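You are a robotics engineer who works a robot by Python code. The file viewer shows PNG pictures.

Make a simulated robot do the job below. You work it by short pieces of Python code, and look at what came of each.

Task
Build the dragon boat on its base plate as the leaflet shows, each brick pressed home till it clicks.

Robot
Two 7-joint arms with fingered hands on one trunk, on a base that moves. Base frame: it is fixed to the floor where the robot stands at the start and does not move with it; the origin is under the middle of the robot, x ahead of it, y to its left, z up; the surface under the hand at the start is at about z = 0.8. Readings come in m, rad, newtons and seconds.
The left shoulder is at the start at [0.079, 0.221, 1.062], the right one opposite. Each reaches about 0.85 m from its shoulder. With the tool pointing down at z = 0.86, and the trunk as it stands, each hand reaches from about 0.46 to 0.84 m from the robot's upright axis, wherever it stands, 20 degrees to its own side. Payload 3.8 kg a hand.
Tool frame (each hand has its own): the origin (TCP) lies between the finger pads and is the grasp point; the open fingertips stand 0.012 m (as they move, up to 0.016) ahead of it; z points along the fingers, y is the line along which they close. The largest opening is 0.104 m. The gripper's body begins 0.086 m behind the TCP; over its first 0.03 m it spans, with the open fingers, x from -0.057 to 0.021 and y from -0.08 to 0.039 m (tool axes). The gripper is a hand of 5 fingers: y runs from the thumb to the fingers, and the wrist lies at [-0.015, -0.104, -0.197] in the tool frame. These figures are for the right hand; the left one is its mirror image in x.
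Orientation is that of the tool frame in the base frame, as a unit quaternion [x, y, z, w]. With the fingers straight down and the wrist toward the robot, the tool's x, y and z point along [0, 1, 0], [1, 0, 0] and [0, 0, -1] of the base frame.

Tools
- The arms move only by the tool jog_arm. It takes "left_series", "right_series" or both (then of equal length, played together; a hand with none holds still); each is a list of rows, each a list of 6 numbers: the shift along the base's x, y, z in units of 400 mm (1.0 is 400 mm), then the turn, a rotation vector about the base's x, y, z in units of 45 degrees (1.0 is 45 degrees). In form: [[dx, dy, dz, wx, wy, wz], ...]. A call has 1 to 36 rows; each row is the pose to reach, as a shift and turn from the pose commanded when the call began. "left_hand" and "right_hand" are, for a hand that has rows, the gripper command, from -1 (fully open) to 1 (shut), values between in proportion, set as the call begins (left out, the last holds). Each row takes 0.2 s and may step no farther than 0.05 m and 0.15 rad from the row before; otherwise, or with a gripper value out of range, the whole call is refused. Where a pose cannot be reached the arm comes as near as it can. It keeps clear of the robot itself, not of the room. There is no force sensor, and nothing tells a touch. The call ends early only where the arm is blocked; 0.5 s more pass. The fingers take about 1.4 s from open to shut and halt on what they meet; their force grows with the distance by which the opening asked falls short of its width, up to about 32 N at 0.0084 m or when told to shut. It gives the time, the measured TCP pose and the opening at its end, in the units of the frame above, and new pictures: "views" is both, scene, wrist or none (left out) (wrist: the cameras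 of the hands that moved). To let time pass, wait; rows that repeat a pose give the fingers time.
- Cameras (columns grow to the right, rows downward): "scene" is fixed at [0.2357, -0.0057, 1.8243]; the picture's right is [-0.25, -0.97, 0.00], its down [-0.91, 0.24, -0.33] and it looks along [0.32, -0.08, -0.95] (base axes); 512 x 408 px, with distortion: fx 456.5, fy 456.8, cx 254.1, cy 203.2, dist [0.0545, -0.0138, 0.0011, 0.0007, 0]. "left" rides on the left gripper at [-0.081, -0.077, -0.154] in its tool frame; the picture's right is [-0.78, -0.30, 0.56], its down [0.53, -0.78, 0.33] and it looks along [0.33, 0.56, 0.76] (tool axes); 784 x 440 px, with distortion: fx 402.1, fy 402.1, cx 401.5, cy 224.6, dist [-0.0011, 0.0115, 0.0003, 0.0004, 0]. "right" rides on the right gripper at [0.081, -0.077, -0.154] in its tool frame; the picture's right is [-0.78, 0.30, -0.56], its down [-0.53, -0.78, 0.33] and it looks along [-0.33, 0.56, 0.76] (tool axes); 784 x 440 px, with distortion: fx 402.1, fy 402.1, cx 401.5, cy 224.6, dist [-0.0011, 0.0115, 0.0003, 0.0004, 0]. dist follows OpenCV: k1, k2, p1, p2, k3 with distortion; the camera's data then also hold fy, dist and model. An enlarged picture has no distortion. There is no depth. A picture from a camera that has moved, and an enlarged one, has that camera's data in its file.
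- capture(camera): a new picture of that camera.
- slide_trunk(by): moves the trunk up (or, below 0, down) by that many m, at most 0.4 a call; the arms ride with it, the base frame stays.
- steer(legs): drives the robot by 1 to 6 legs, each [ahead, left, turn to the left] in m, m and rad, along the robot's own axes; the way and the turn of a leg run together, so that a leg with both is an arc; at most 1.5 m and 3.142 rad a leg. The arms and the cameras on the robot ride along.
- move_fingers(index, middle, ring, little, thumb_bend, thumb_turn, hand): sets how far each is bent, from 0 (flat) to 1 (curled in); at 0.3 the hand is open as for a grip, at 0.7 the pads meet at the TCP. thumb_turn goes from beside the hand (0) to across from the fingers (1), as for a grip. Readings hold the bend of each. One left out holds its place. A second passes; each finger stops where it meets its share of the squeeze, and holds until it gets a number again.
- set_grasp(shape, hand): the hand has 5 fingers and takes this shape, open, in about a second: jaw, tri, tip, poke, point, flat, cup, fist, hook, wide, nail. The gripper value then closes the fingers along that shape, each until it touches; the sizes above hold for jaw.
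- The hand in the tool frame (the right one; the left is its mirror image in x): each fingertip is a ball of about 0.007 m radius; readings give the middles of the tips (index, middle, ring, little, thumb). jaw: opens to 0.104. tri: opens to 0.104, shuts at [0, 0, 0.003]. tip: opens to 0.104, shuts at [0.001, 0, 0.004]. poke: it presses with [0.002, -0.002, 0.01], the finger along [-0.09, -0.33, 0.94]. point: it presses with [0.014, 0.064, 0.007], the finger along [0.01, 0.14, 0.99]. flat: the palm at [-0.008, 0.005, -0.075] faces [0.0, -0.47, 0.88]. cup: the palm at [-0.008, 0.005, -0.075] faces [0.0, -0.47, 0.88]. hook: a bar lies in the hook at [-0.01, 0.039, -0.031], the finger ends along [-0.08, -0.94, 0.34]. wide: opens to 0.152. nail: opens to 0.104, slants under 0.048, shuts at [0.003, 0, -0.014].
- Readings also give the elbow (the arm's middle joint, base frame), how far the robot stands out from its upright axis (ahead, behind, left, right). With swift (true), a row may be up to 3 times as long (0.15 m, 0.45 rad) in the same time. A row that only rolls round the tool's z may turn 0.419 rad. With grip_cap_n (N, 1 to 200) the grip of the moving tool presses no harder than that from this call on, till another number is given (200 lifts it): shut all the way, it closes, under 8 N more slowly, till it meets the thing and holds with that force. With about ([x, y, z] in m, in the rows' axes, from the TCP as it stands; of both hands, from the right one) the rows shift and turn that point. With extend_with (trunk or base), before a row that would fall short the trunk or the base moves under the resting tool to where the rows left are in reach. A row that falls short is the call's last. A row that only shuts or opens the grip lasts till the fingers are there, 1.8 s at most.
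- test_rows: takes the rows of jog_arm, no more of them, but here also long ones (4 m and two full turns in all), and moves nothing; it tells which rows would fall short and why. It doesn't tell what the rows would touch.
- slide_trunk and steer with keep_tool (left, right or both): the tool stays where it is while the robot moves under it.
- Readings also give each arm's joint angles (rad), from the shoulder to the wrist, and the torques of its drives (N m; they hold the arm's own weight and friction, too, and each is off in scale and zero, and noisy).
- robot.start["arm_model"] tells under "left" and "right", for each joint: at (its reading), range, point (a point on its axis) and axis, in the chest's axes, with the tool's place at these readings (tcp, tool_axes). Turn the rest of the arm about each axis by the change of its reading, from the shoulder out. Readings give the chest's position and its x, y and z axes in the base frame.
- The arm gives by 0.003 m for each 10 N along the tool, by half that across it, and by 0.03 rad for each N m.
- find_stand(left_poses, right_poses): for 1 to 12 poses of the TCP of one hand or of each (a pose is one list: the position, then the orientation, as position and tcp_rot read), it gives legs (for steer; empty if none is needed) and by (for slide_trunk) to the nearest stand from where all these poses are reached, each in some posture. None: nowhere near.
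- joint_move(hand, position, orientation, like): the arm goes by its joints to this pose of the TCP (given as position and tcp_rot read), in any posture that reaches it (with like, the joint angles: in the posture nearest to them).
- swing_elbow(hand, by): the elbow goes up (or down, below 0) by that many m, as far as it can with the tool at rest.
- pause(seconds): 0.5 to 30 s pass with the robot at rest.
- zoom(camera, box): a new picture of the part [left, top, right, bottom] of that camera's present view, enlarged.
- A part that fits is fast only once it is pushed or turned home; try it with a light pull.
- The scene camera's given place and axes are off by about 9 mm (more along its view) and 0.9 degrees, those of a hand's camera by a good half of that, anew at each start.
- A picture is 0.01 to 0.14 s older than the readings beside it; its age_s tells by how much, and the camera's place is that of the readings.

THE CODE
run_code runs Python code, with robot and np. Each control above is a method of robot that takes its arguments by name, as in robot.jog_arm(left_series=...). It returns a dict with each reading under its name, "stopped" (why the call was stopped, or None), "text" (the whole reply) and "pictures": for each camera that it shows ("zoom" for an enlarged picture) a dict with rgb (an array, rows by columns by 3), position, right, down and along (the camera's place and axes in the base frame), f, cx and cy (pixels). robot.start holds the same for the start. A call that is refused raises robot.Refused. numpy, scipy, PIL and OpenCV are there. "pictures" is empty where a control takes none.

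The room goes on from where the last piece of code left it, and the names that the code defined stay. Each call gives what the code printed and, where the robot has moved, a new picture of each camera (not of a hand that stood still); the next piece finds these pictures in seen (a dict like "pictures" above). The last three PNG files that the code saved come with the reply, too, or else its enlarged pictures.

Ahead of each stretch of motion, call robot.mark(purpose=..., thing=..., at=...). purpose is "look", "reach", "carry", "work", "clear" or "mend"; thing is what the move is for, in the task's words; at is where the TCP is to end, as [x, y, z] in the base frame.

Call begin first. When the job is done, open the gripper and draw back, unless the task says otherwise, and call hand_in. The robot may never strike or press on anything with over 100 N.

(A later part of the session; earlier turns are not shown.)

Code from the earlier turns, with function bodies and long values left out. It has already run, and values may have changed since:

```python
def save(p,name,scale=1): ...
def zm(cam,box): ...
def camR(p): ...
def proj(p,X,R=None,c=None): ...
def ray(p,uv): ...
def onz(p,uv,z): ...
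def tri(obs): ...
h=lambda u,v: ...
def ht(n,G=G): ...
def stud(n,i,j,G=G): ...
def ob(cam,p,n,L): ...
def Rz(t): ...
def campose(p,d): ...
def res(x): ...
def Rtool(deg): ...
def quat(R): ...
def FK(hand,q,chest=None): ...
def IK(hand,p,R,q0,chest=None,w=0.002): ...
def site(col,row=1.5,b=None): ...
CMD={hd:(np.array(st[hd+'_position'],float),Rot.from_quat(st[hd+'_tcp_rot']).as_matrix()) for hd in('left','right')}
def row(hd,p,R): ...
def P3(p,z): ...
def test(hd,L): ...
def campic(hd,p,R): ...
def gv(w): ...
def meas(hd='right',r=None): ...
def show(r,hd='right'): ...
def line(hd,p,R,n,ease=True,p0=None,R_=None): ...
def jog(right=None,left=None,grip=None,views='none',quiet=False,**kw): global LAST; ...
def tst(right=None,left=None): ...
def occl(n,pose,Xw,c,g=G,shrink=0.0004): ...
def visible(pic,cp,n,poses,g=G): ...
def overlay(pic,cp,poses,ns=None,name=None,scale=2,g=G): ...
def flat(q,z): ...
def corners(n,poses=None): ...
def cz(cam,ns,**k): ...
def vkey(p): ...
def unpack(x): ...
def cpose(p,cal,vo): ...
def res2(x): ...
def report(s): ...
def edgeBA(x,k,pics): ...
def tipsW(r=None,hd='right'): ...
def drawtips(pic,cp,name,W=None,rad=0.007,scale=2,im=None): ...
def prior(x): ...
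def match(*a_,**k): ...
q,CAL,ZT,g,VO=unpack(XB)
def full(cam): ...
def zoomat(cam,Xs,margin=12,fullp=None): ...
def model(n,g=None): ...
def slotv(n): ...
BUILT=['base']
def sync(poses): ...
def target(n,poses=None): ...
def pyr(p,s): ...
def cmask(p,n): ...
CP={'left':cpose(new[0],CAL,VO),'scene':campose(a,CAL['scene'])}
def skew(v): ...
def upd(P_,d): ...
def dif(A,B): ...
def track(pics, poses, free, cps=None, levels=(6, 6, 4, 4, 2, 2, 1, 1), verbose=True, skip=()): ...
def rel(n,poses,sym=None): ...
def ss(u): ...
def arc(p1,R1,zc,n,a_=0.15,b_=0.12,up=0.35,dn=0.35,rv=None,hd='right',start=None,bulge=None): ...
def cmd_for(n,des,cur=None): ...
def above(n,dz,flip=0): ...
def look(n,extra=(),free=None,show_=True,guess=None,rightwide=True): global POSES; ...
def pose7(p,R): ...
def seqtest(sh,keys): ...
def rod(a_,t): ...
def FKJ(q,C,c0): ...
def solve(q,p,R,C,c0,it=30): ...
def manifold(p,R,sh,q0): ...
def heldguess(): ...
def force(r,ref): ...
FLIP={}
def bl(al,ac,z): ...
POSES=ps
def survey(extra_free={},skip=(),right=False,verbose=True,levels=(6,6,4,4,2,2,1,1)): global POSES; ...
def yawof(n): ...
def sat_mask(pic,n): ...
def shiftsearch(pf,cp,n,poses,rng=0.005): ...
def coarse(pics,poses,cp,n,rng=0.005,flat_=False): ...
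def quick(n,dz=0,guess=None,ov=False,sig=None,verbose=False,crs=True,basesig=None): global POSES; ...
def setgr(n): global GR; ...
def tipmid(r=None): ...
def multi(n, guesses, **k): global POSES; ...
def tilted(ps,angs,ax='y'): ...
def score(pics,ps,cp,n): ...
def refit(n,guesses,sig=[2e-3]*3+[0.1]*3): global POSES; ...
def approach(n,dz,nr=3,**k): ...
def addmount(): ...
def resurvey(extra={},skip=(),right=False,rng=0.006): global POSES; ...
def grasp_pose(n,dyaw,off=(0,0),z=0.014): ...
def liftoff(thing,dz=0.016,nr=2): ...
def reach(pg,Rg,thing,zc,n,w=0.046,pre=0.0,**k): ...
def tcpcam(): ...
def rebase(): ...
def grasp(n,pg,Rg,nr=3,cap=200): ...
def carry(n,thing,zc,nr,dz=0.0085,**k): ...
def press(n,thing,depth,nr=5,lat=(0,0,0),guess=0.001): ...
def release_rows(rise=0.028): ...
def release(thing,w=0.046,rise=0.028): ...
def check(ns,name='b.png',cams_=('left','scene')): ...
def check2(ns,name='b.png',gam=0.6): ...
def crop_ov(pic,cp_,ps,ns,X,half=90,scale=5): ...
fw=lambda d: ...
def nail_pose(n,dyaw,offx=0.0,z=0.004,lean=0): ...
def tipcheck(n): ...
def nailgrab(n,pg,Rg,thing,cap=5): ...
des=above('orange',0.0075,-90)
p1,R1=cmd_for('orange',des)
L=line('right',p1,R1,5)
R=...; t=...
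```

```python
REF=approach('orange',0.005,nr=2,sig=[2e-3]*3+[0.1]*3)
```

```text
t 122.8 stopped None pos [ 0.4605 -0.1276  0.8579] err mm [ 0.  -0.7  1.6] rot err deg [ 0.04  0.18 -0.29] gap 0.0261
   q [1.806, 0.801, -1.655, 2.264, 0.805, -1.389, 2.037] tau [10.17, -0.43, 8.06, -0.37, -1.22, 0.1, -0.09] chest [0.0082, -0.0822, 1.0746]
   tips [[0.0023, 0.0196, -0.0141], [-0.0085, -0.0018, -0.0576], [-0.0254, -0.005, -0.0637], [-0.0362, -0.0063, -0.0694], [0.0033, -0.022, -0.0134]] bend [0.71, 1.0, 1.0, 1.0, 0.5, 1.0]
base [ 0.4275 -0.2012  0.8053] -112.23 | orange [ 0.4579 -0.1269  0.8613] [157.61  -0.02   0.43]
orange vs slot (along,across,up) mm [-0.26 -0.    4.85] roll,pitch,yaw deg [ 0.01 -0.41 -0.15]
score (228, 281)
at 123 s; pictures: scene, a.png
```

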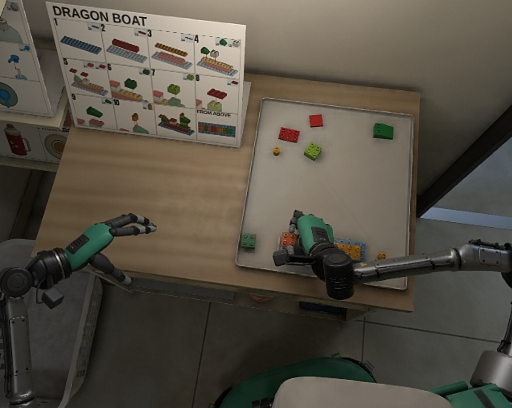

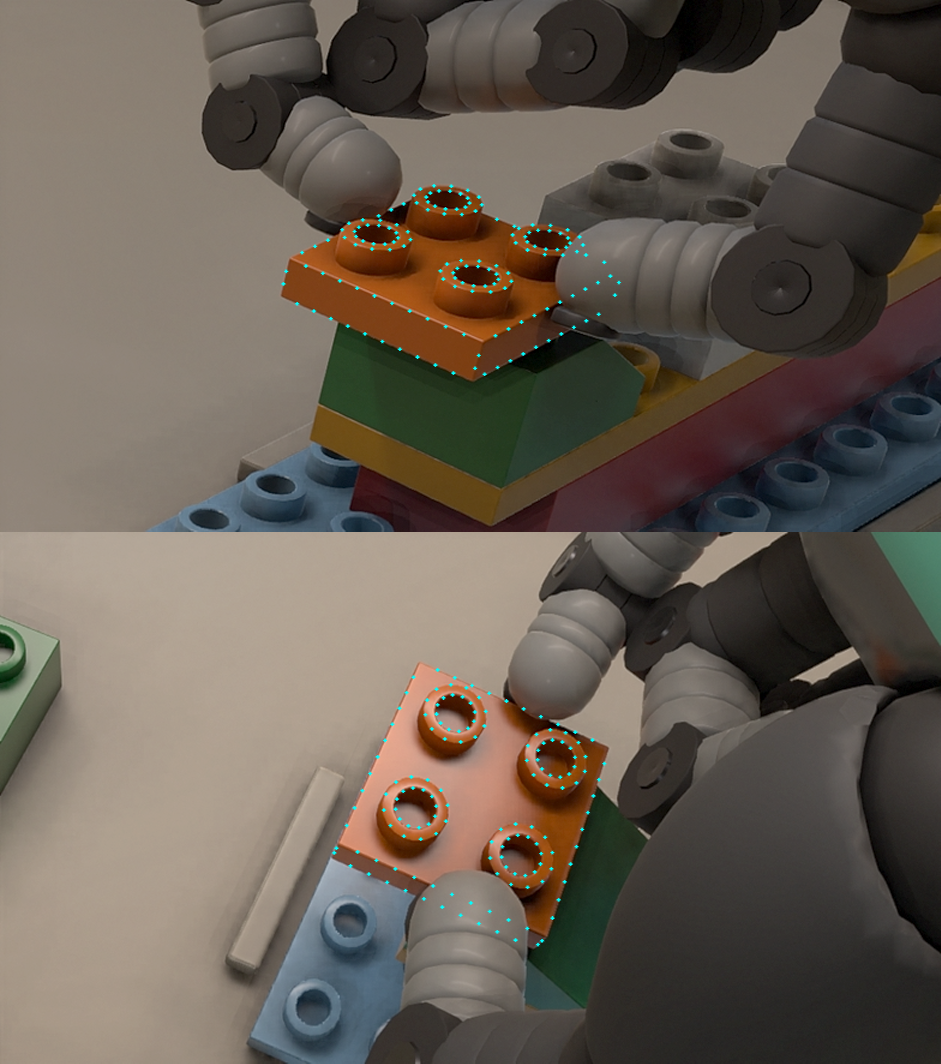

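```python
press('orange','orange 2x2 plate',-0.0018,nr=2,guess=0.003); R,t=POSES['orange']; print(((tipsW()[[0,4]]-t)@R*1e3).round(1))
```

```text
t 123.7 stopped None pos [ 0.4607 -0.1285  0.8546] err mm [ 0.3 -1.4  1.3] rot err deg [0.3  0.25 0.23] gap 0.0265
   q [1.798, 0.813, -1.658, 2.267, 0.789, -1.37, 2.033] tau [8.98, 0.21, 7.02, -0.74, -1.01, -0.07, -0.15] chest [0.008, -0.082, 1.0747]
   tips [[0.002, 0.0201, -0.014], [-0.0085, -0.0018, -0.0576], [-0.0254, -0.005, -0.0637], [-0.0362, -0.0063, -0.0694], [0.0028, -0.0211, -0.0151]] bend [0.71, 1.0, 1.0, 1.0, 0.5, 1.0]
force by hand N [ 0.7 -0.4 -2.8]
base [ 0.4276 -0.2013  0.8053] -112.37 | orange [ 0.458  -0.1276  0.8588] [157.9   -1.02   6.49]
orange vs slot (along,across,up) mm [0.22 0.03 2.25] roll,pitch,yaw deg [-0.97 -6.48  0.32]
score (225, 283)
[[-23.1   3.4   9.3]
 [ 18.    4.9  10.6]]
at 124 s; pictures: scene, a.png
```

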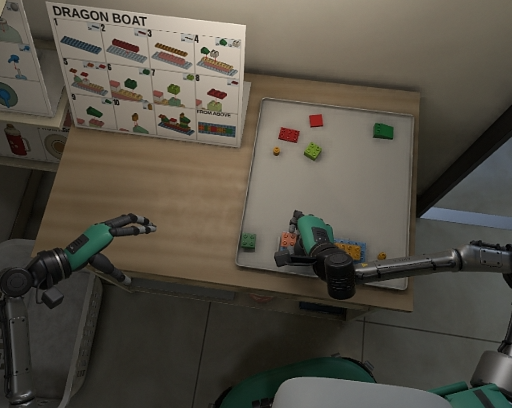

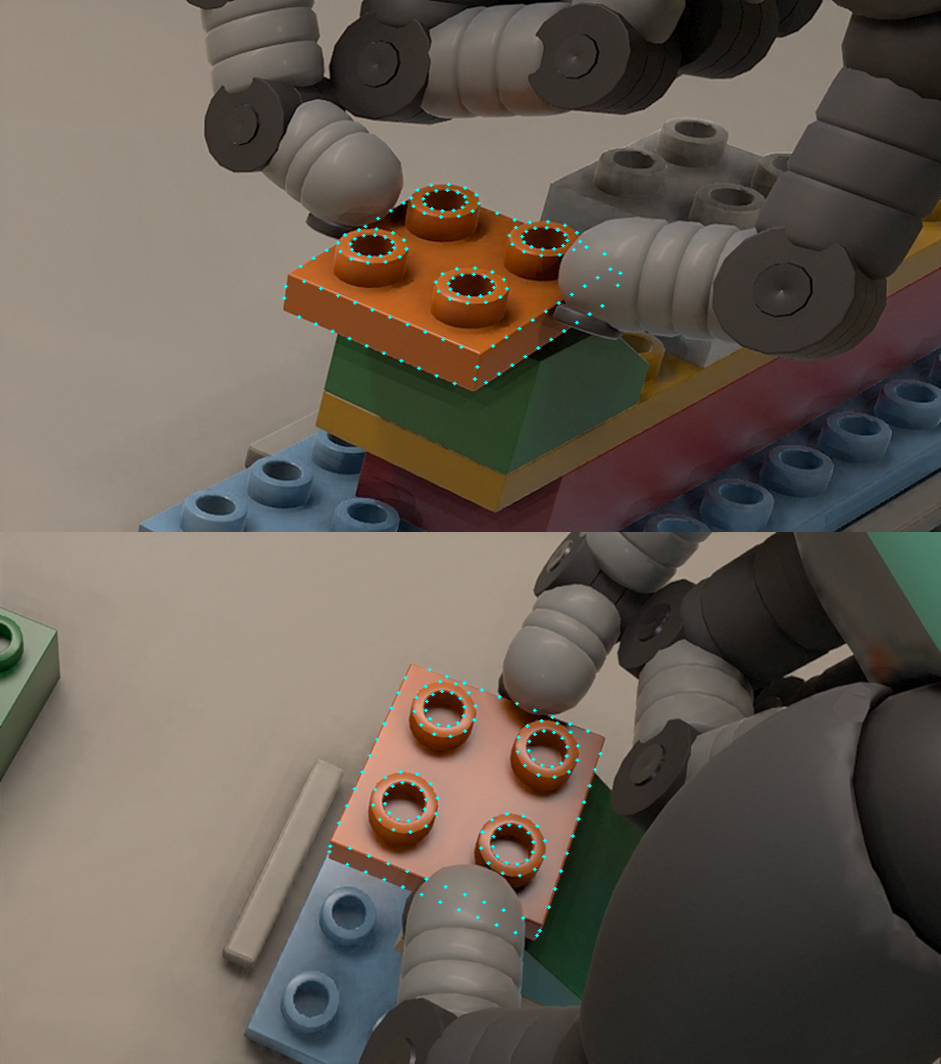

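```python
pc,Rc=CMD['right']; YB=yawof('base')+90; RB=Rtool(YB)
PK=np.array([0.002,-0.002,0.01])
tgt_=bl(-0.072,0,0.8565+0.0064+0.003)   # valley between the two studs of column 2
ph=tgt_-RB@PK+[0,0,0.016]
robot.mark(purpose='work',thing='press orange 2x2 plate home',at=list(map(float,ph-[0,0,0.016])))
L=[(pc+[0,0,0.0015],Rc),(pc+[0,0,0.0015],Rc),(pc+[0,0,0.003],Rc),(pc+[0,0,0.012],Rc)]
r=jog(L+line('right',ph,RB,4,p0=L[-1][0],R_=Rc),grip=gv(0.044))
LAST=REF=robot.set_grasp(shape='poke',hand='right'); show(LAST)
quick('orange',guess=POSES['orange'],sig=[2e-3]*3+[0.1]*3); addmount()
pt_,Rt_=tcpcam(); R,t=target('orange'); print(((np.array(LAST['right_fingertips'])@Rt_.T+pt_-t)@R*1e3).round(1))
p=zoomat('left',np.r_[corners('orange'),tipsW()],margin=12); drawtips(p,CP['left'],'b.png',W=tipsW()[:1],scale=1.4)
```

```text
t 125.7 stopped None pos [ 0.4561 -0.1367  0.8914] err mm [-0.   0.6 -0.5] rot err deg [ 0.22  0.29 -0.22] gap 0.0435
   q [1.95, 0.572, -1.63, 2.087, 1.073, -1.733, 1.868] tau [10.86, -0.47, 7.95, -1.59, -0.99, -0.11, -0.11] chest [0.0094, -0.0835, 1.075]
   tips [[0.0009, 0.0284, -0.0141], [-0.0092, -0.0043, -0.0474], [-0.0245, -0.0064, -0.0548], [-0.0358, -0.0092, -0.0621], [0.0008, -0.0296, -0.0146]] bend [0.62, 0.93, 0.95, 0.96, 0.4, 1.0]
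t 127.3 stopped None pos [ 0.456  -0.1367  0.8913] err mm [-0.1  0.6 -0.6] rot err deg [ 0.29  0.19 -0.22] gap 0.0
   q [1.95, 0.572, -1.63, 2.089, 1.072, -1.731, 1.868] tau [11.01, -0.23, 8.13, -1.3, -1.05, -0.03, -0.1] chest [0.0092, -0.0837, 1.075]
   tips [[0.0027, 0.0023, 0.0049], [-0.0091, -0.003, -0.0444], [-0.025, -0.007, -0.0518], [-0.0381, -0.0088, -0.0556], [0.0128, 0.0001, -0.037]] bend [0.7, 0.91, 0.93, 0.91, 1.0, 0.91]
base [ 0.4277 -0.2013  0.8053] -112.44 | orange [ 0.4581 -0.1276  0.8585] [157.42  -1.13   7.82]
orange vs slot (along,across,up) mm [0.29 0.   1.98] roll,pitch,yaw deg [-1.11 -7.8  -0.06]
[[ 8.   3.8 30.5]
 [19.9 -1.3 79.8]
 [35.8 -5.3 87.2]
 [48.9 -7.1 91. ]
 [-2.   1.8 72.4]]
at 127 s; pictures: scene, right, a.png, b.png
```

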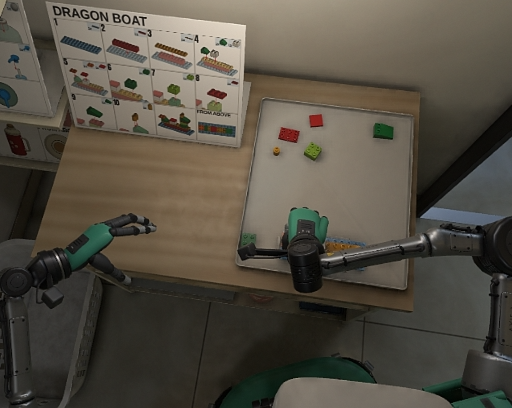

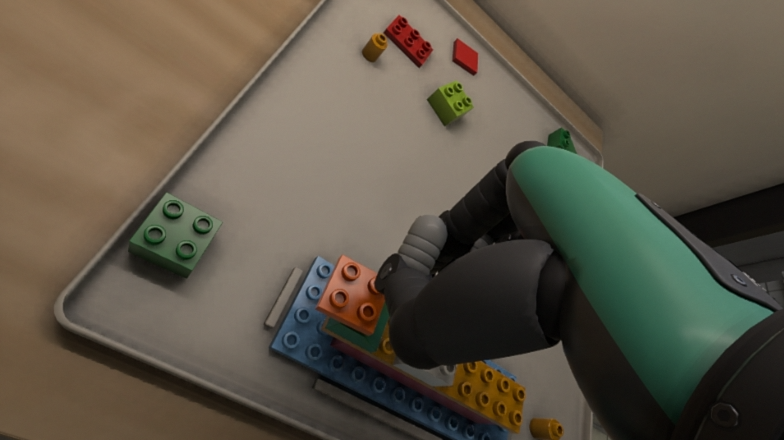

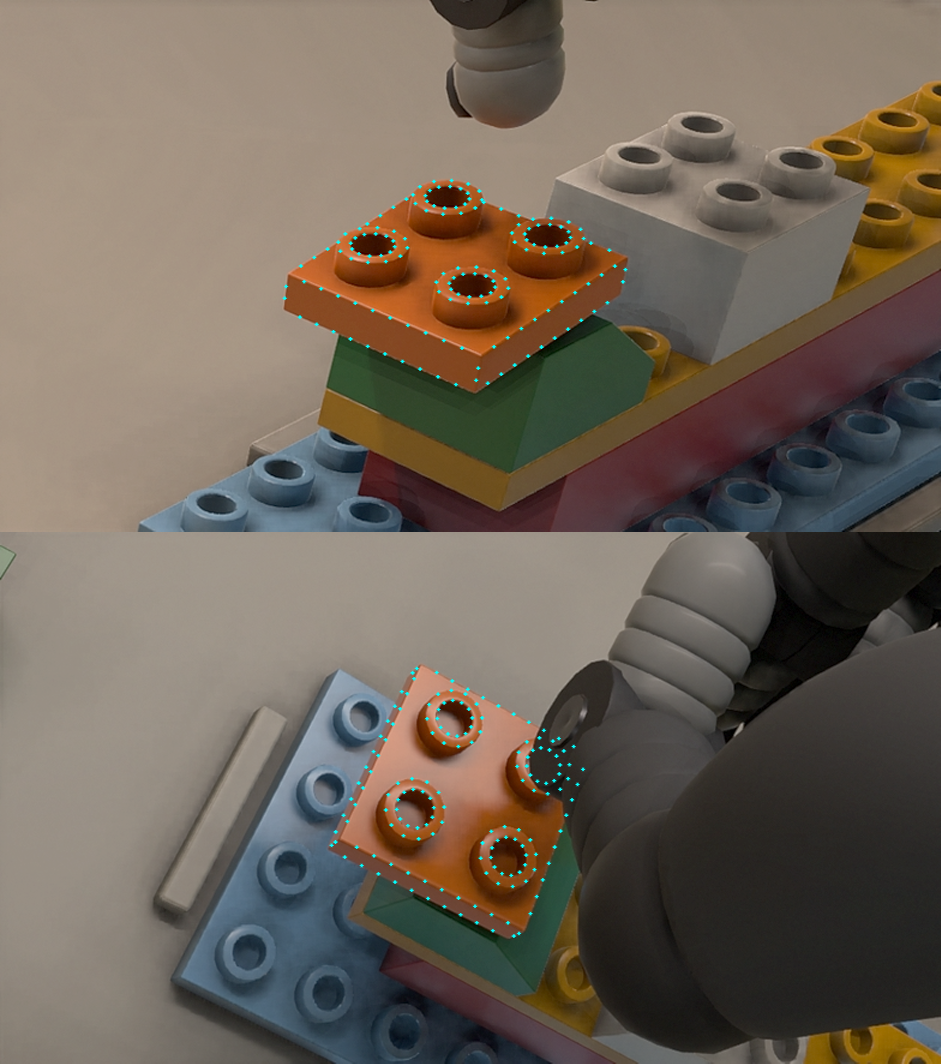

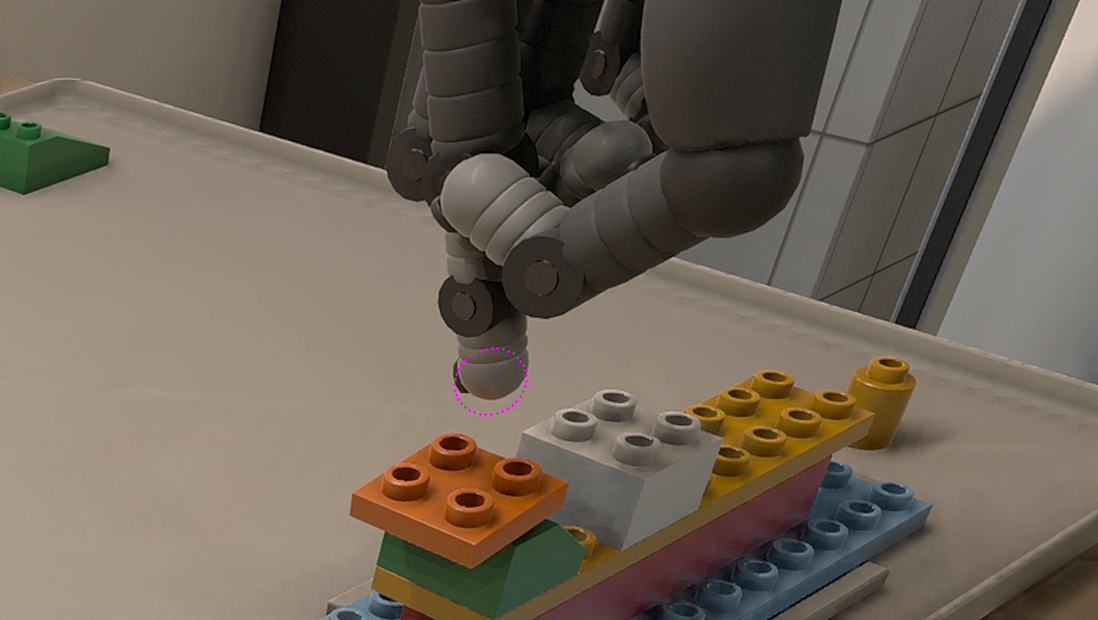

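```python
pc,Rc=CMD['right']; Rb=POSES['base'][0]
pa=pc+Rb@[0.0007,-0.0036,-0.006]
r=jog([(pc+Rb@[0.0005,-0.003,-0.002],Rc),(pa,Rc)]+line('right',pa+Rb@[0,0.0008,-0.017],Rc,5,ease=False,p0=pa)); force(r,REF)
quick('orange',0.0005,sig=[2e-3]*3+[0.1]*3); print(score(LP[:2],POSES,CP,'orange'))
```

```text
t 129.2 stopped None pos [ 0.4539 -0.1374  0.8729] err mm [ 0.7 -0.5  4. ] rot err deg [ 0.35  0.1  -0.22] gap 0.0
   q [1.913, 0.574, -1.656, 2.103, 1.025, -1.717, 1.895] tau [8.08, -1.49, 5.74, -0.56, 0.16, 0.34, -0.12] chest [0.0073, -0.0835, 1.0757]
   tips [[0.0017, -0.0012, 0.003], [-0.0095, -0.0035, -0.0469], [-0.0253, -0.0081, -0.0542], [-0.0366, -0.0081, -0.0612], [0.0061, -0.0029, -0.0408]] bend [0.71, 0.93, 0.95, 0.96, 1.0, 1.0]
force by hand N [-2.2  1.3 -6.8]
base [ 0.4277 -0.2011  0.8053] -112.43 | orange [ 0.4582 -0.1271  0.8565] [157.14   0.09   0.3 ]
orange vs slot (along,across,up) mm [-0.03 -0.02 -0.04] roll,pitch,yaw deg [ 0.12 -0.28 -0.43]
(240, 302)
at 129 s; pictures: scene, right, a.png
```

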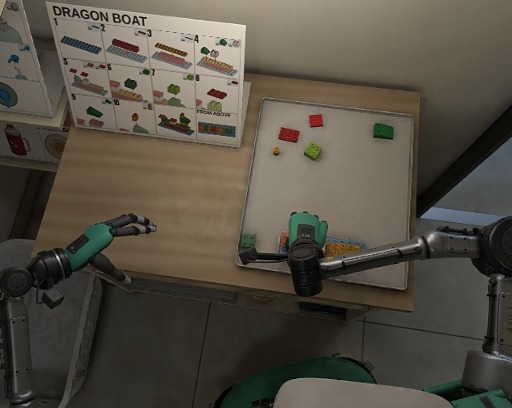

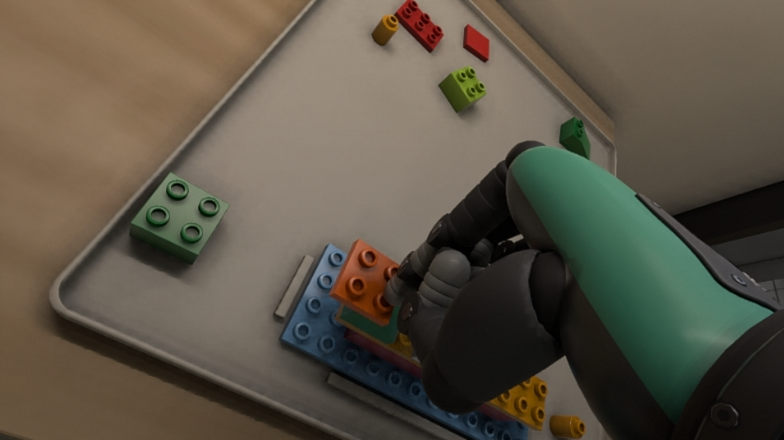

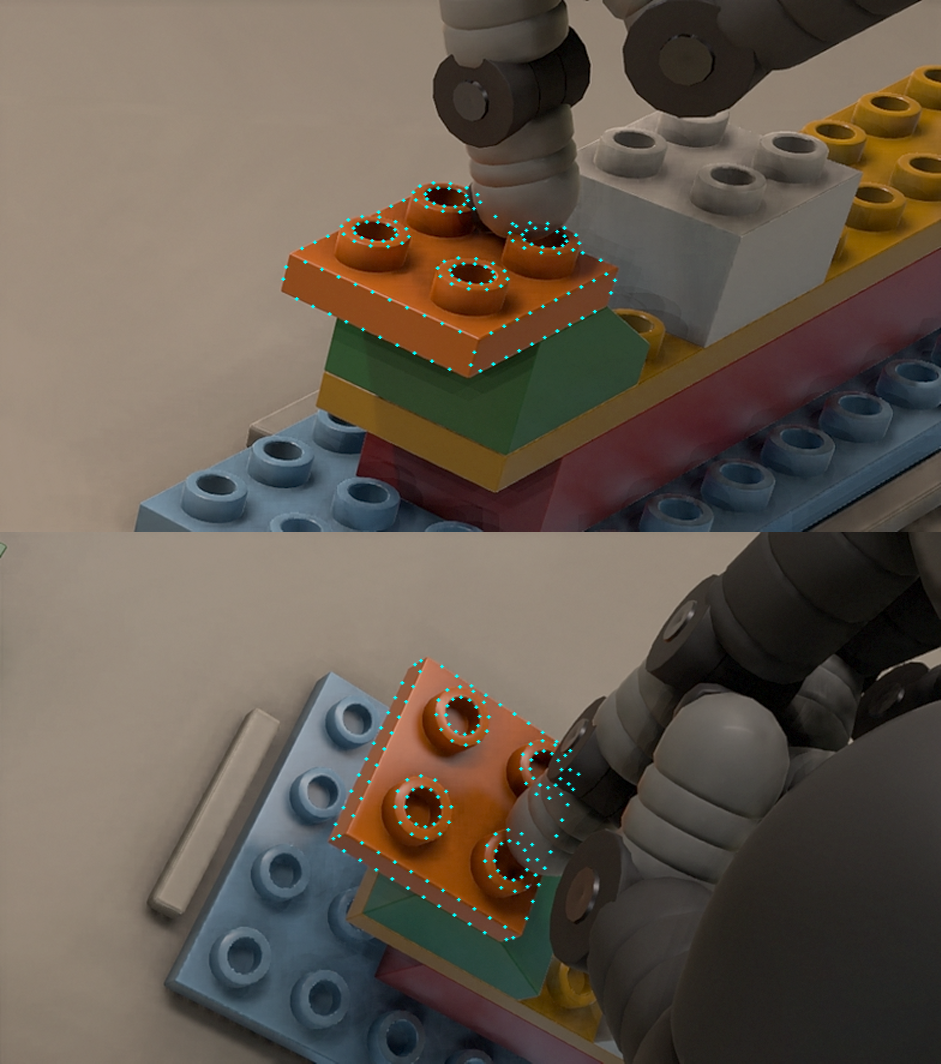

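```python
BUILT.append('orange'); sync(POSES)
ps_=zm('scene',[270,92,355,160]); ps_['cam']='scene'; save(ps_,'a.png',2)
pl_=zoomat('left',np.r_[corners('tile'),corners('red3'),corners('lime')],margin=22); save(pl_,'b.png',1.6)
print({n:(POSES[n][1][:2],round(yawof(n),1)) for n in('tile','red3','lime','rA','green','slope3','rB')})
```

```text
{'tile': (array([ 0.7523, -0.2821]), np.float64(-99.0)), 'red3': (array([ 0.7308, -0.2055]), np.float64(-118.1)), 'lime': (array([ 0.6697, -0.2486]), np.float64(-138.9)), 'rA': (array([ 0.6921, -0.1627]), np.float64(0.0)), 'green': (array([ 0.4897, -0.0426]), np.float64(-109.2)), 'slope3': (array([ 0.6791, -0.4335]), np.float64(-111.0)), 'rB': (array([ 0.3816, -0.3241]), np.float64(-0.0))}
at 129 s; pictures: a.png, b.png
```

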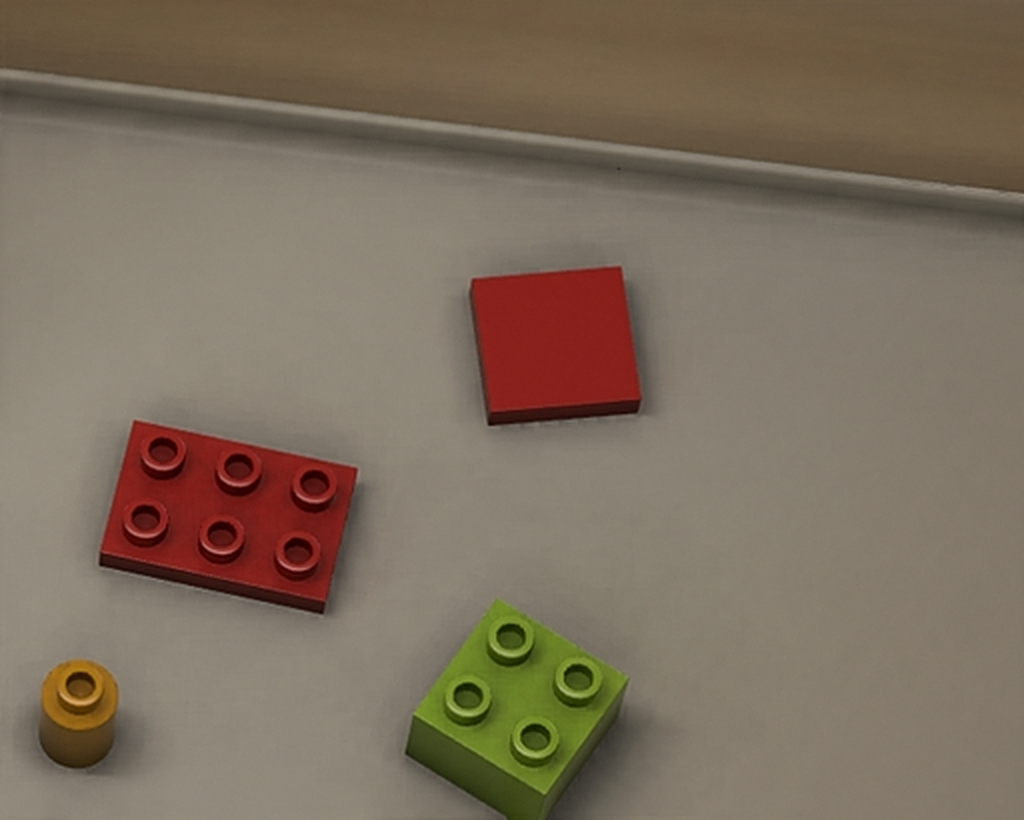

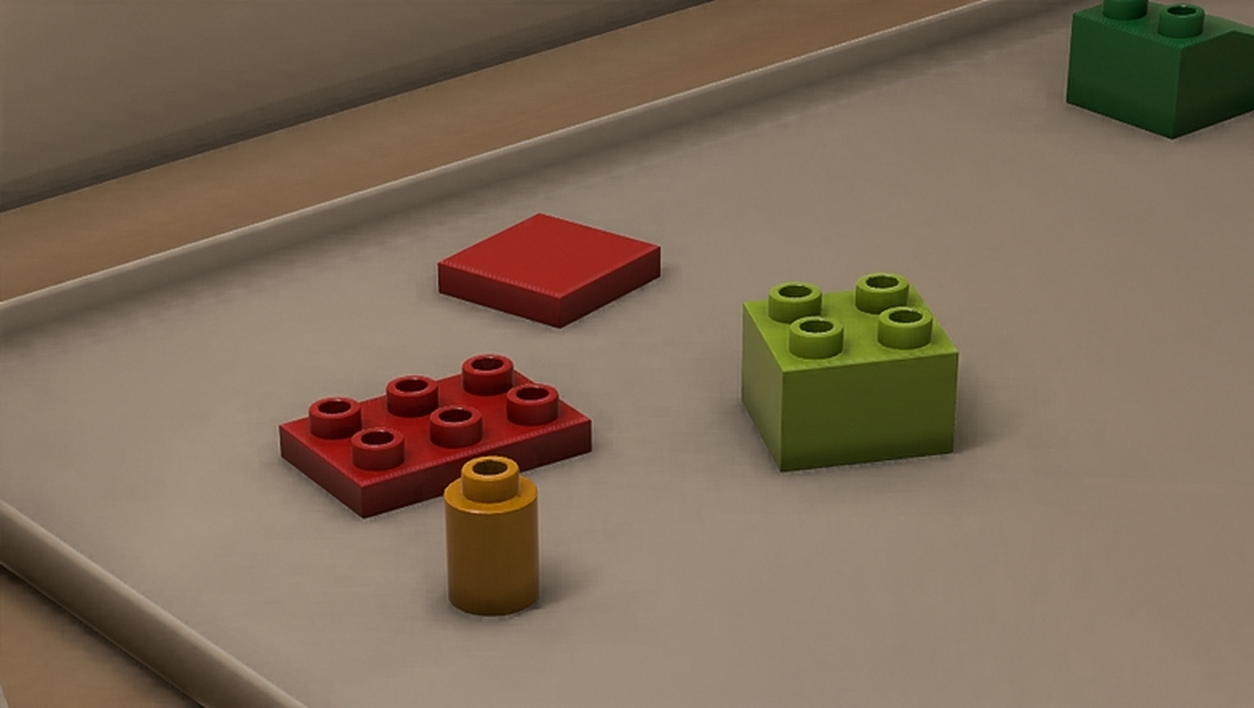

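```python
def rayc(p,cp,uv):
    d=cp[0]@np.array([(uv[0]-p['cx'])/p['f'],(uv[1]-p['cy'])/p['f'],1]); return cp[1],d/np.linalg.norm(d)
sc_=lambda uv,s:((np.array(uv)+.5)/s-.5)
o1,d1=rayc(ps_,CP['scene'],sc_((100,83),2)); _,d2=rayc(ps_,CP['scene'],sc_((900,181),2)); n1=np.cross(d1,d2)
R,t=POSES['tile']
for uv in((200,246),(600,127),(900,33)):
    o,d=rayc(pl_,CP['left'],sc_(uv,1.6)); X=o+d*((o1-o)@n1)/(d@n1); print('rim top',X,((X-t)@R*1e3).round(1))
o,d=rayc(ps_,CP['scene'],sc_((540,160),2)); X=o+d*(ZT-o[2])/d[2]; print('foot',((X-t)@R*1e3).round(1))
pc,Rc=CMD['right']; up=(P3(pc,0.90),Rc)
for dy,ln in((90,0),(180,-10),(180,-20)):
    pg,Rg=nail_pose('tile',dy,0,lean=ln); print(dy,ln,pg,np.linalg.norm(pg+Rg@[-0.015,-0.104,-0.197]-[0.047,-0.306,1.063]))
    tst([up]+arc(pg+[0,0,0.03],Rg,0.89,18,start=up)+[(pg,Rg)])
```

```text
rim top [ 0.8152 -0.2512  0.8136] [-40.3  57.3   8.3]
rim top [ 0.7772 -0.3451  0.8123] [58.4 34.4  7. ]
rim top [ 0.745  -0.4223  0.8126] [139.7  14.7   7.3]
foot [ 3.8 46.2 -0. ]
90 0 [ 0.7525 -0.2833  0.7947] 0.6051492834987396
every row is in reach
180 -10 [ 0.756  -0.2823  0.7951] 0.6815894603773353
right hand would fall short: row 15, 16, 17, 18, 19, 20 (row 15: the arm is stretched; short by 0.011 m and 0.035 rad; the last pose is in reach with the trunk moved by -0.15 m; with extend_with the robot looks for a place from which the rows are in reach)
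180 -20 [ 0.7584 -0.2826  0.796 ] 0.6509865618584226
right hand would fall short: row 16, 17, 18, 19, 20 (row 16: the arm is stretched; short by 0.009 m and 0.035 rad; the last pose is in reach with the trunk moved by -0.05 m; with extend_with the robot looks for a place from which the rows are in reach)
at 129 s; pictures: scene
```

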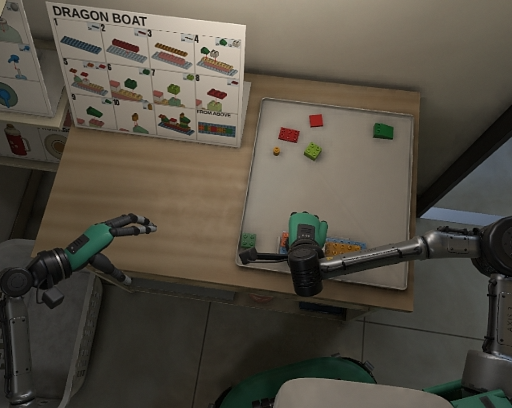

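```python
pc,Rc=CMD['right']
r=jog([(pc+fw(0.0008)-[0,0,0.0035],Rc)]*2,quiet=True); force(r,REF)
robot.mark(purpose='clear',thing='orange 2x2 plate',at=list(map(float,P3(pc,0.895))))
r=jog([(P3(pc,z_),Rc) for z_ in(0.872,0.884,0.895)],quiet=True)
pg,Rg=nail_pose('tile',90,0)
robot.mark(purpose='reach',thing='red 2x2 tile',at=list(map(float,pg)))
LAST=robot.set_grasp(shape='nail',hand='right')
REF=reach(pg,Rg,'red 2x2 tile',0.893,17,w=0.040,pre=0.017,a_=0.0,b_=0.15,up=0.1,dn=0.5)
tipcheck('tile'); check(['orange','slope2'],name=None)
```

```text
force by hand N [ -1.7   1.7 -11.4]
every row is in reach
t 136.0 stopped None pos [ 0.7533 -0.2843  0.8107] err mm [ 0.8 -1.  -1. ] rot err deg [ 0.09  0.07 -0.18] gap 0.0404
   q [1.724, 0.333, -1.581, 0.698, 1.164, -0.942, 0.668] tau [16.55, 0.35, 5.15, -0.58, -0.68, 0.42, -0.08] chest [0.0087, -0.0827, 1.0739]
   tips [[0.0006, 0.028, -0.0132], [-0.0095, -0.0035, -0.0469], [-0.0245, -0.0071, -0.0547], [-0.0364, -0.0073, -0.0608], [0.0012, -0.0271, -0.0142]] bend [0.64, 0.93, 0.95, 0.96, 0.43, 1.0]
base [ 0.428  -0.2005  0.8053] -112.51 | tile [ 0.7523 -0.2821  0.8053] [-99.04  -0.     0.  ]
tile vs slot (along,across,up) mm [-32.81 330.8  -51.01] roll,pitch,yaw deg [ 0.03  0.01 13.48]
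tcp by camera [ 0.753  -0.2836  0.8109] minus cmd [ 0.5 -0.3 -0.8]
tips in part frame mm
 [[  0.8  29.   18.7]
 [ 10.9  -2.4  52.5]
 [ 25.9  -6.   60.3]
 [ 37.8  -6.2  66.4]
 [  0.2 -26.1  19.8]]
  check orange vs slot (along,across,up) mm [ 0.06 -0.07 -0.02] roll,pitch,yaw deg [-0.16 -0.17 -0.28]
  check slope2 vs slot (along,across,up) mm [-0.   -0.15  0.01] roll,pitch,yaw deg [-0.31  0.06  0.28]
at 136 s; pictures: scene, right, a.png
```

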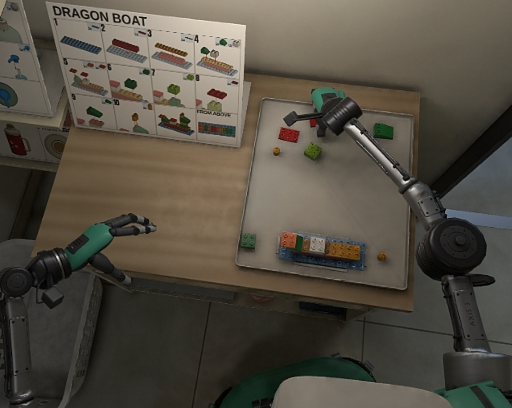

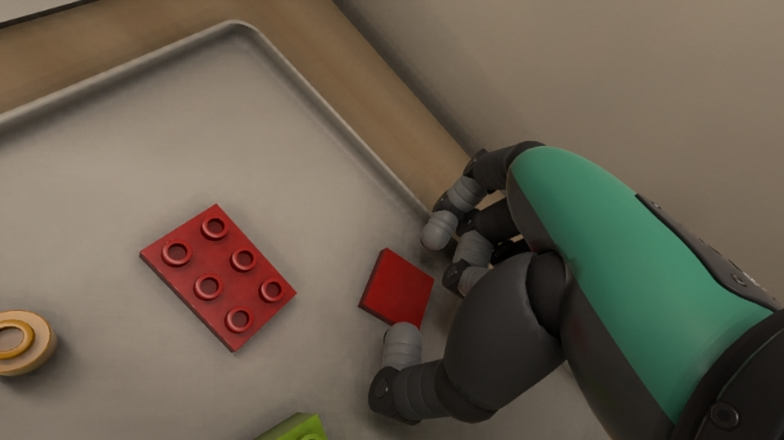

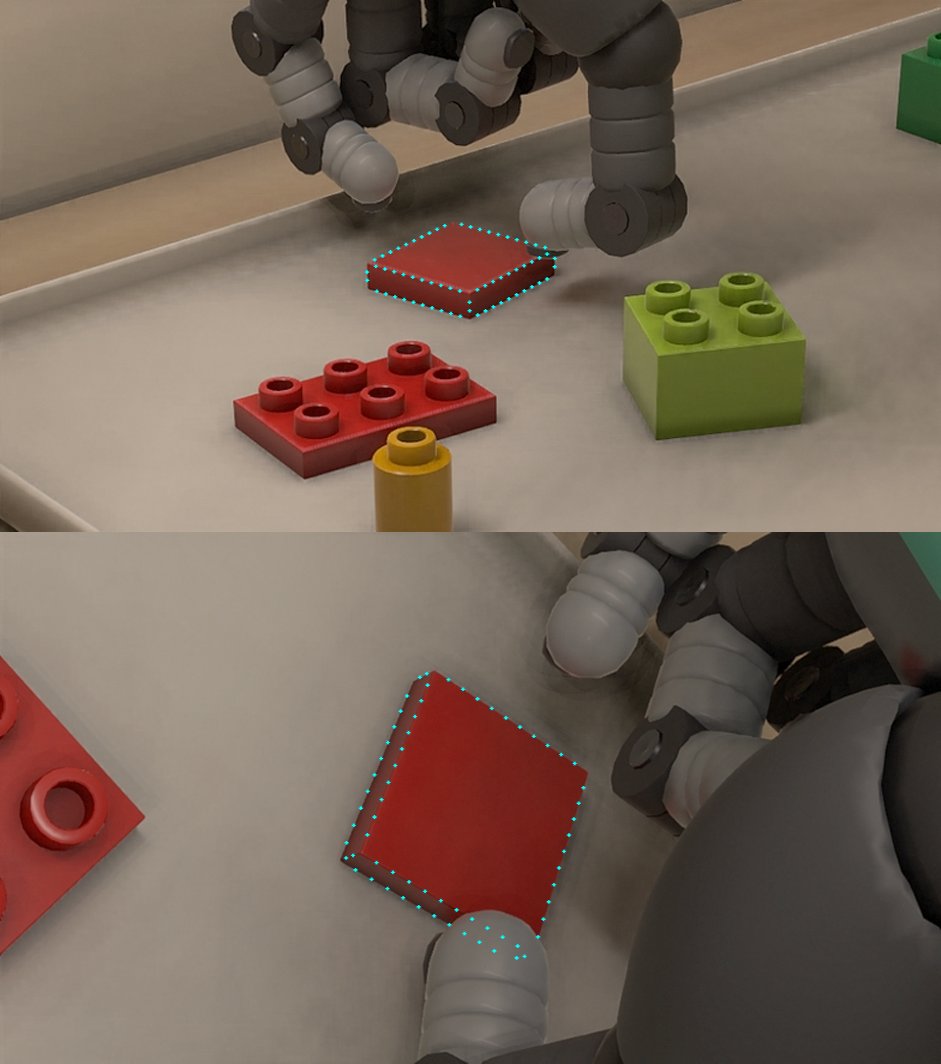

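```python
rebase(); pg,Rg=nail_pose('tile',90,0.0003); pg=pg-Rg@[0,0.0005,0]
nailgrab('tile',pg,Rg,'red 2x2 tile')
```

```text
force by hand N [ 0.2  1.2 -6.7]
t 138.2 stopped None pos [ 0.7522 -0.2827  0.7963] err mm [0.2 0.2 1.6] rot err deg [ 0.07 -0.09 -0.21] gap 0.0282
   q [1.721, 0.333, -1.632, 0.702, 1.187, -0.906, 0.693] tau [14.1, 0.16, 4.85, -0.67, -0.27, 0.23, -0.13] chest [0.0083, -0.0846, 1.0731]
   tips [[0.0014, 0.0198, -0.0142], [-0.0087, -0.0036, -0.0488], [-0.0253, -0.0071, -0.0554], [-0.0363, -0.0077, -0.0628], [0.0024, -0.0233, -0.0149]] bend [0.71, 0.94, 0.95, 0.97, 0.5, 1.0]
t 139.7 stopped None pos [ 0.7512 -0.2816  0.8154] err mm [-0.8  1.3 -0.3] rot err deg [ 0.09  0.07 -0.14] gap 0.0259
   q [1.749, 0.347, -1.618, 0.733, 1.185, -0.948, 0.693] tau [16.06, -0.35, 5.75, -0.88, -0.53, 0.43, -0.13] chest [0.0085, -0.0846, 1.0732]
   tips [[0.0027, 0.0197, -0.0128], [-0.009, -0.003, -0.0571], [-0.0247, -0.0056, -0.0648], [-0.0358, -0.0057, -0.0684], [0.0016, -0.0222, -0.0145]] bend [0.71, 1.0, 1.0, 1.0, 0.5, 1.0]
base [ 0.428  -0.2004  0.8053] -112.51 | tile [ 0.749  -0.2803  0.8233] [-98.93  -4.02  -0.4 ]
tile vs slot (along,across,up) mm [-33.04 327.09 -33.06] roll,pitch,yaw deg [ 0.12 -4.04 13.56]
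score (96, 102)
[[ -1.3  22.1   5.2]
 [ -0.2 -19.8   6.6]]
at 140 s; pictures: scene, right, a.png
```

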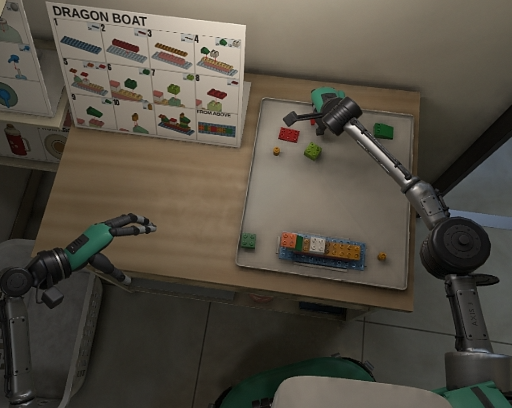

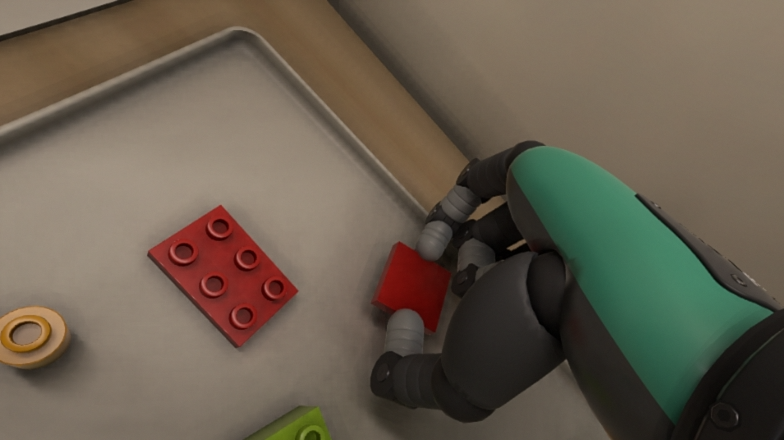

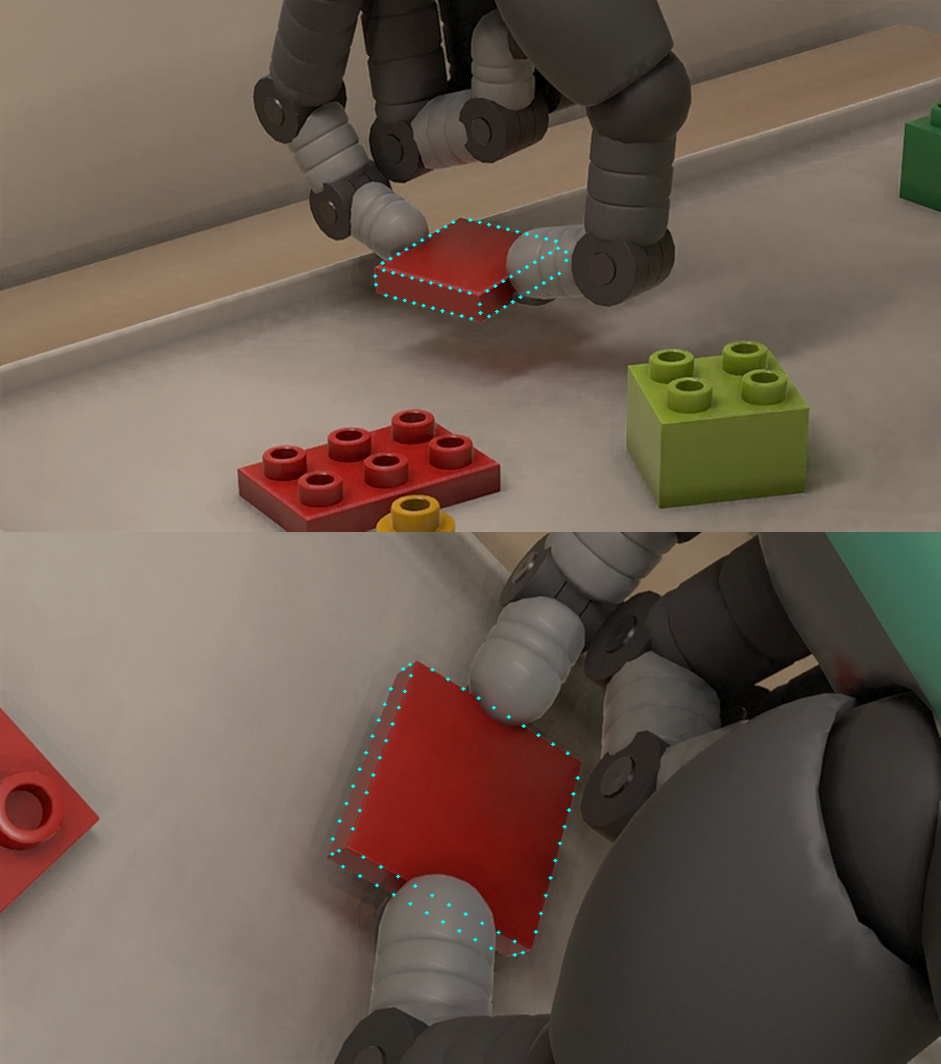

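```python
def carry(n,thing,zc,nr,dz=0.0085,tilts=None,ax='y',**k):
    des=above(n,dz,FLIP.get(n,0)); p1,R1=cmd_for(n,des)
    k.setdefault('a_',0.1); k.setdefault('b_',0.1); k.setdefault('up',0.25); k.setdefault('dn',0.3)
    L=arc(p1,R1,zc,nr,**k)
    if not tst(L+[(p1-[0,0,0.02],R1)]): raise RuntimeError('reach')
    robot.mark(purpose='carry',thing=thing,at=list(map(float,p1)))
    r=jog(L); quick(n,guess=des,sig=[2e-3]*3+[0.1]*3); sc=score(LP[:2],POSES,CP,n); print('score',sc); addmount()
    if sc[0]<0.7*sc[1]: refit(n,tilted((des[0],des[1]-[0,0,0.001]),tilts or [0,-8,-15,8,-22],ax),sig=[2e-3]*3+[0.2]*3)
    R,t=POSES[n]; print(((tipsW()[[0,1,4]]-t)@R*1e3).round(1)); return r
carry('tile','red 2x2 tile',0.878,15,dz=0.011,a_=0.05,b_=0.08,up=0.35,dn=0.25)
```

```text
every row is in reach
t 143.1 stopped None pos [ 0.4348 -0.1895  0.862 ] err mm [-1.9 -1.1  2.1] rot err deg [0.06 0.15 0.18] gap 0.0259
   q [1.906, 0.822, -1.674, 2.309, 0.949, -1.641, 1.895] tau [9.37, -0.39, 7.42, -1.03, -1.14, 0.03, -0.12] chest [0.0095, -0.0838, 1.0718]
   tips [[0.0027, 0.0197, -0.0128], [-0.009, -0.003, -0.0571], [-0.0247, -0.0056, -0.0648], [-0.0358, -0.0057, -0.0684], [0.0016, -0.0222, -0.0145]] bend [0.71, 1.0, 1.0, 1.0, 0.5, 1.0]
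base [ 0.428  -0.2004  0.8053] -112.55 | tile [ 0.4335 -0.1872  0.8684] [-112.1    -2.27   -0.19]
tile vs slot (along,across,up) mm [ 1.75  0.06 11.88] roll,pitch,yaw deg [-0.15 -2.25  0.44]
score (83, 106)
[[  0.2  21.7   6.7]
 [ 16.5  -1.4  49.3]
 [  1.2 -20.2   8. ]]
at 143 s; pictures: scene, right, a.png
```

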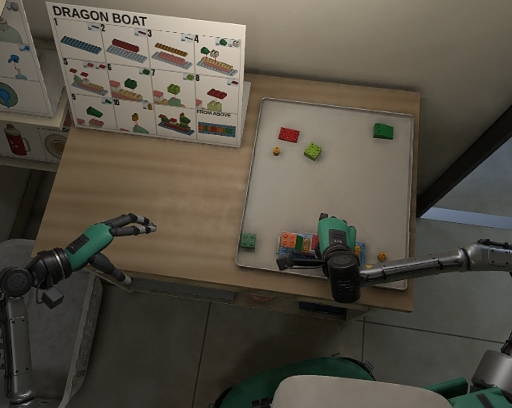

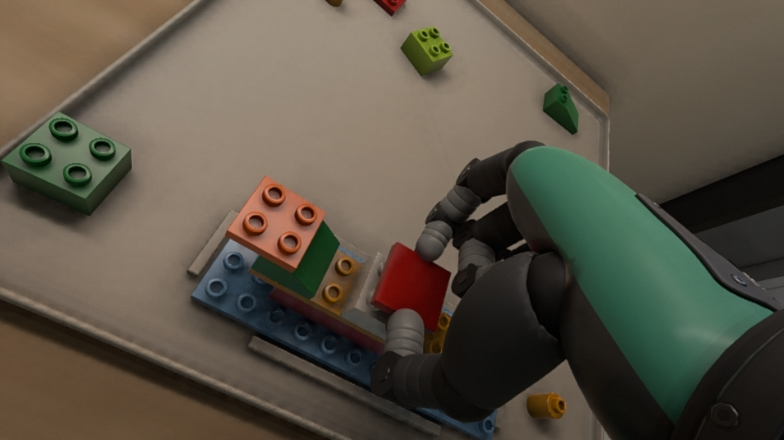

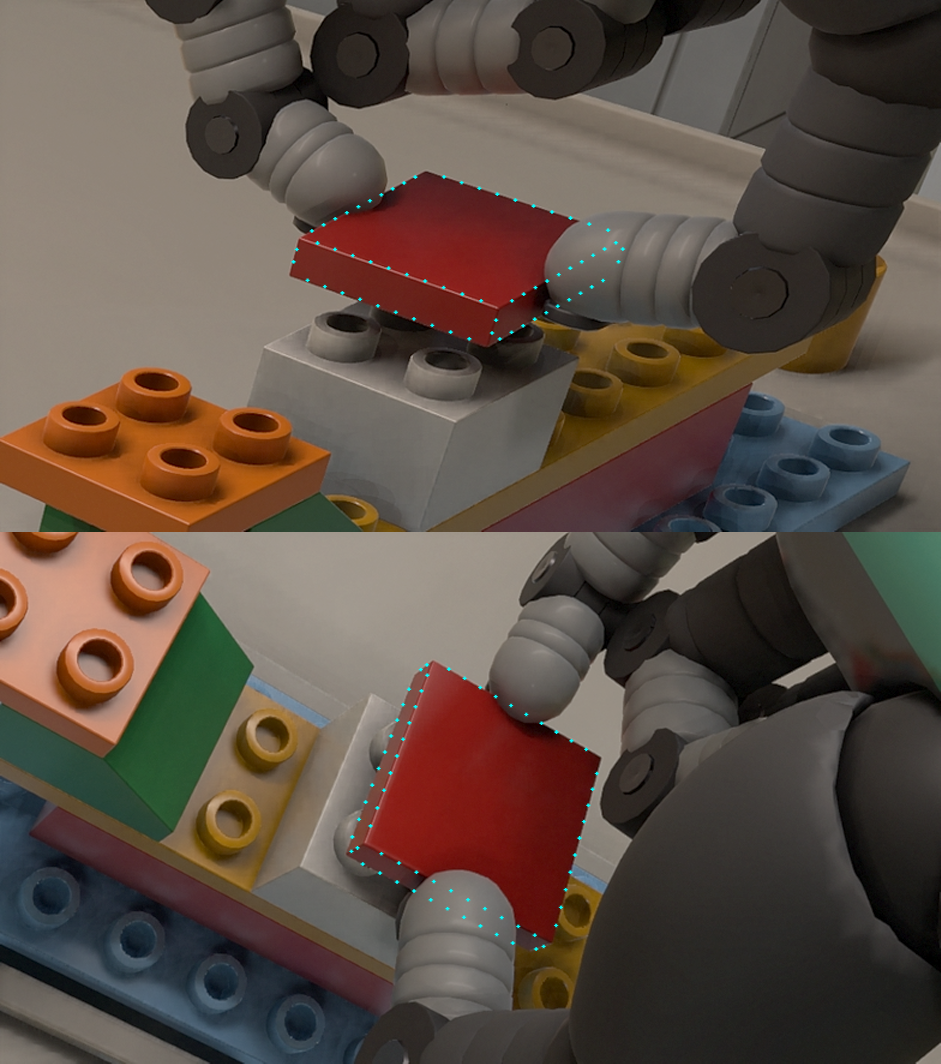

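```python
REF=approach('tile',0.0056,nr=3,sig=[2e-3]*3+[0.1]*3)
```

```text
t 144.2 stopped None pos [ 0.4373 -0.1864  0.8547] err mm [-0.2  0.1  1.1] rot err deg [0.14 0.08 0.18] gap 0.0259
   q [1.873, 0.836, -1.693, 2.311, 0.899, -1.602, 1.927] tau [9.42, -0.21, 7.84, -0.33, -1.24, 0.02, -0.06] chest [0.0082, -0.0836, 1.0745]
   tips [[0.0027, 0.0197, -0.0128], [-0.009, -0.003, -0.0571], [-0.0247, -0.0056, -0.0648], [-0.0358, -0.0057, -0.0684], [0.0016, -0.0222, -0.0145]] bend [0.71, 1.0, 1.0, 1.0, 0.5, 1.0]
base [ 0.428  -0.2006  0.8053] -112.55 | tile [ 0.4349 -0.1854  0.8619] [-112.73   -1.45   -0.08]
tile vs slot (along,across,up) mm [-0.64  0.53  5.39] roll,pitch,yaw deg [-0.04 -1.44 -0.19]
score (93, 107)
at 144 s; pictures: scene, right, a.png
```

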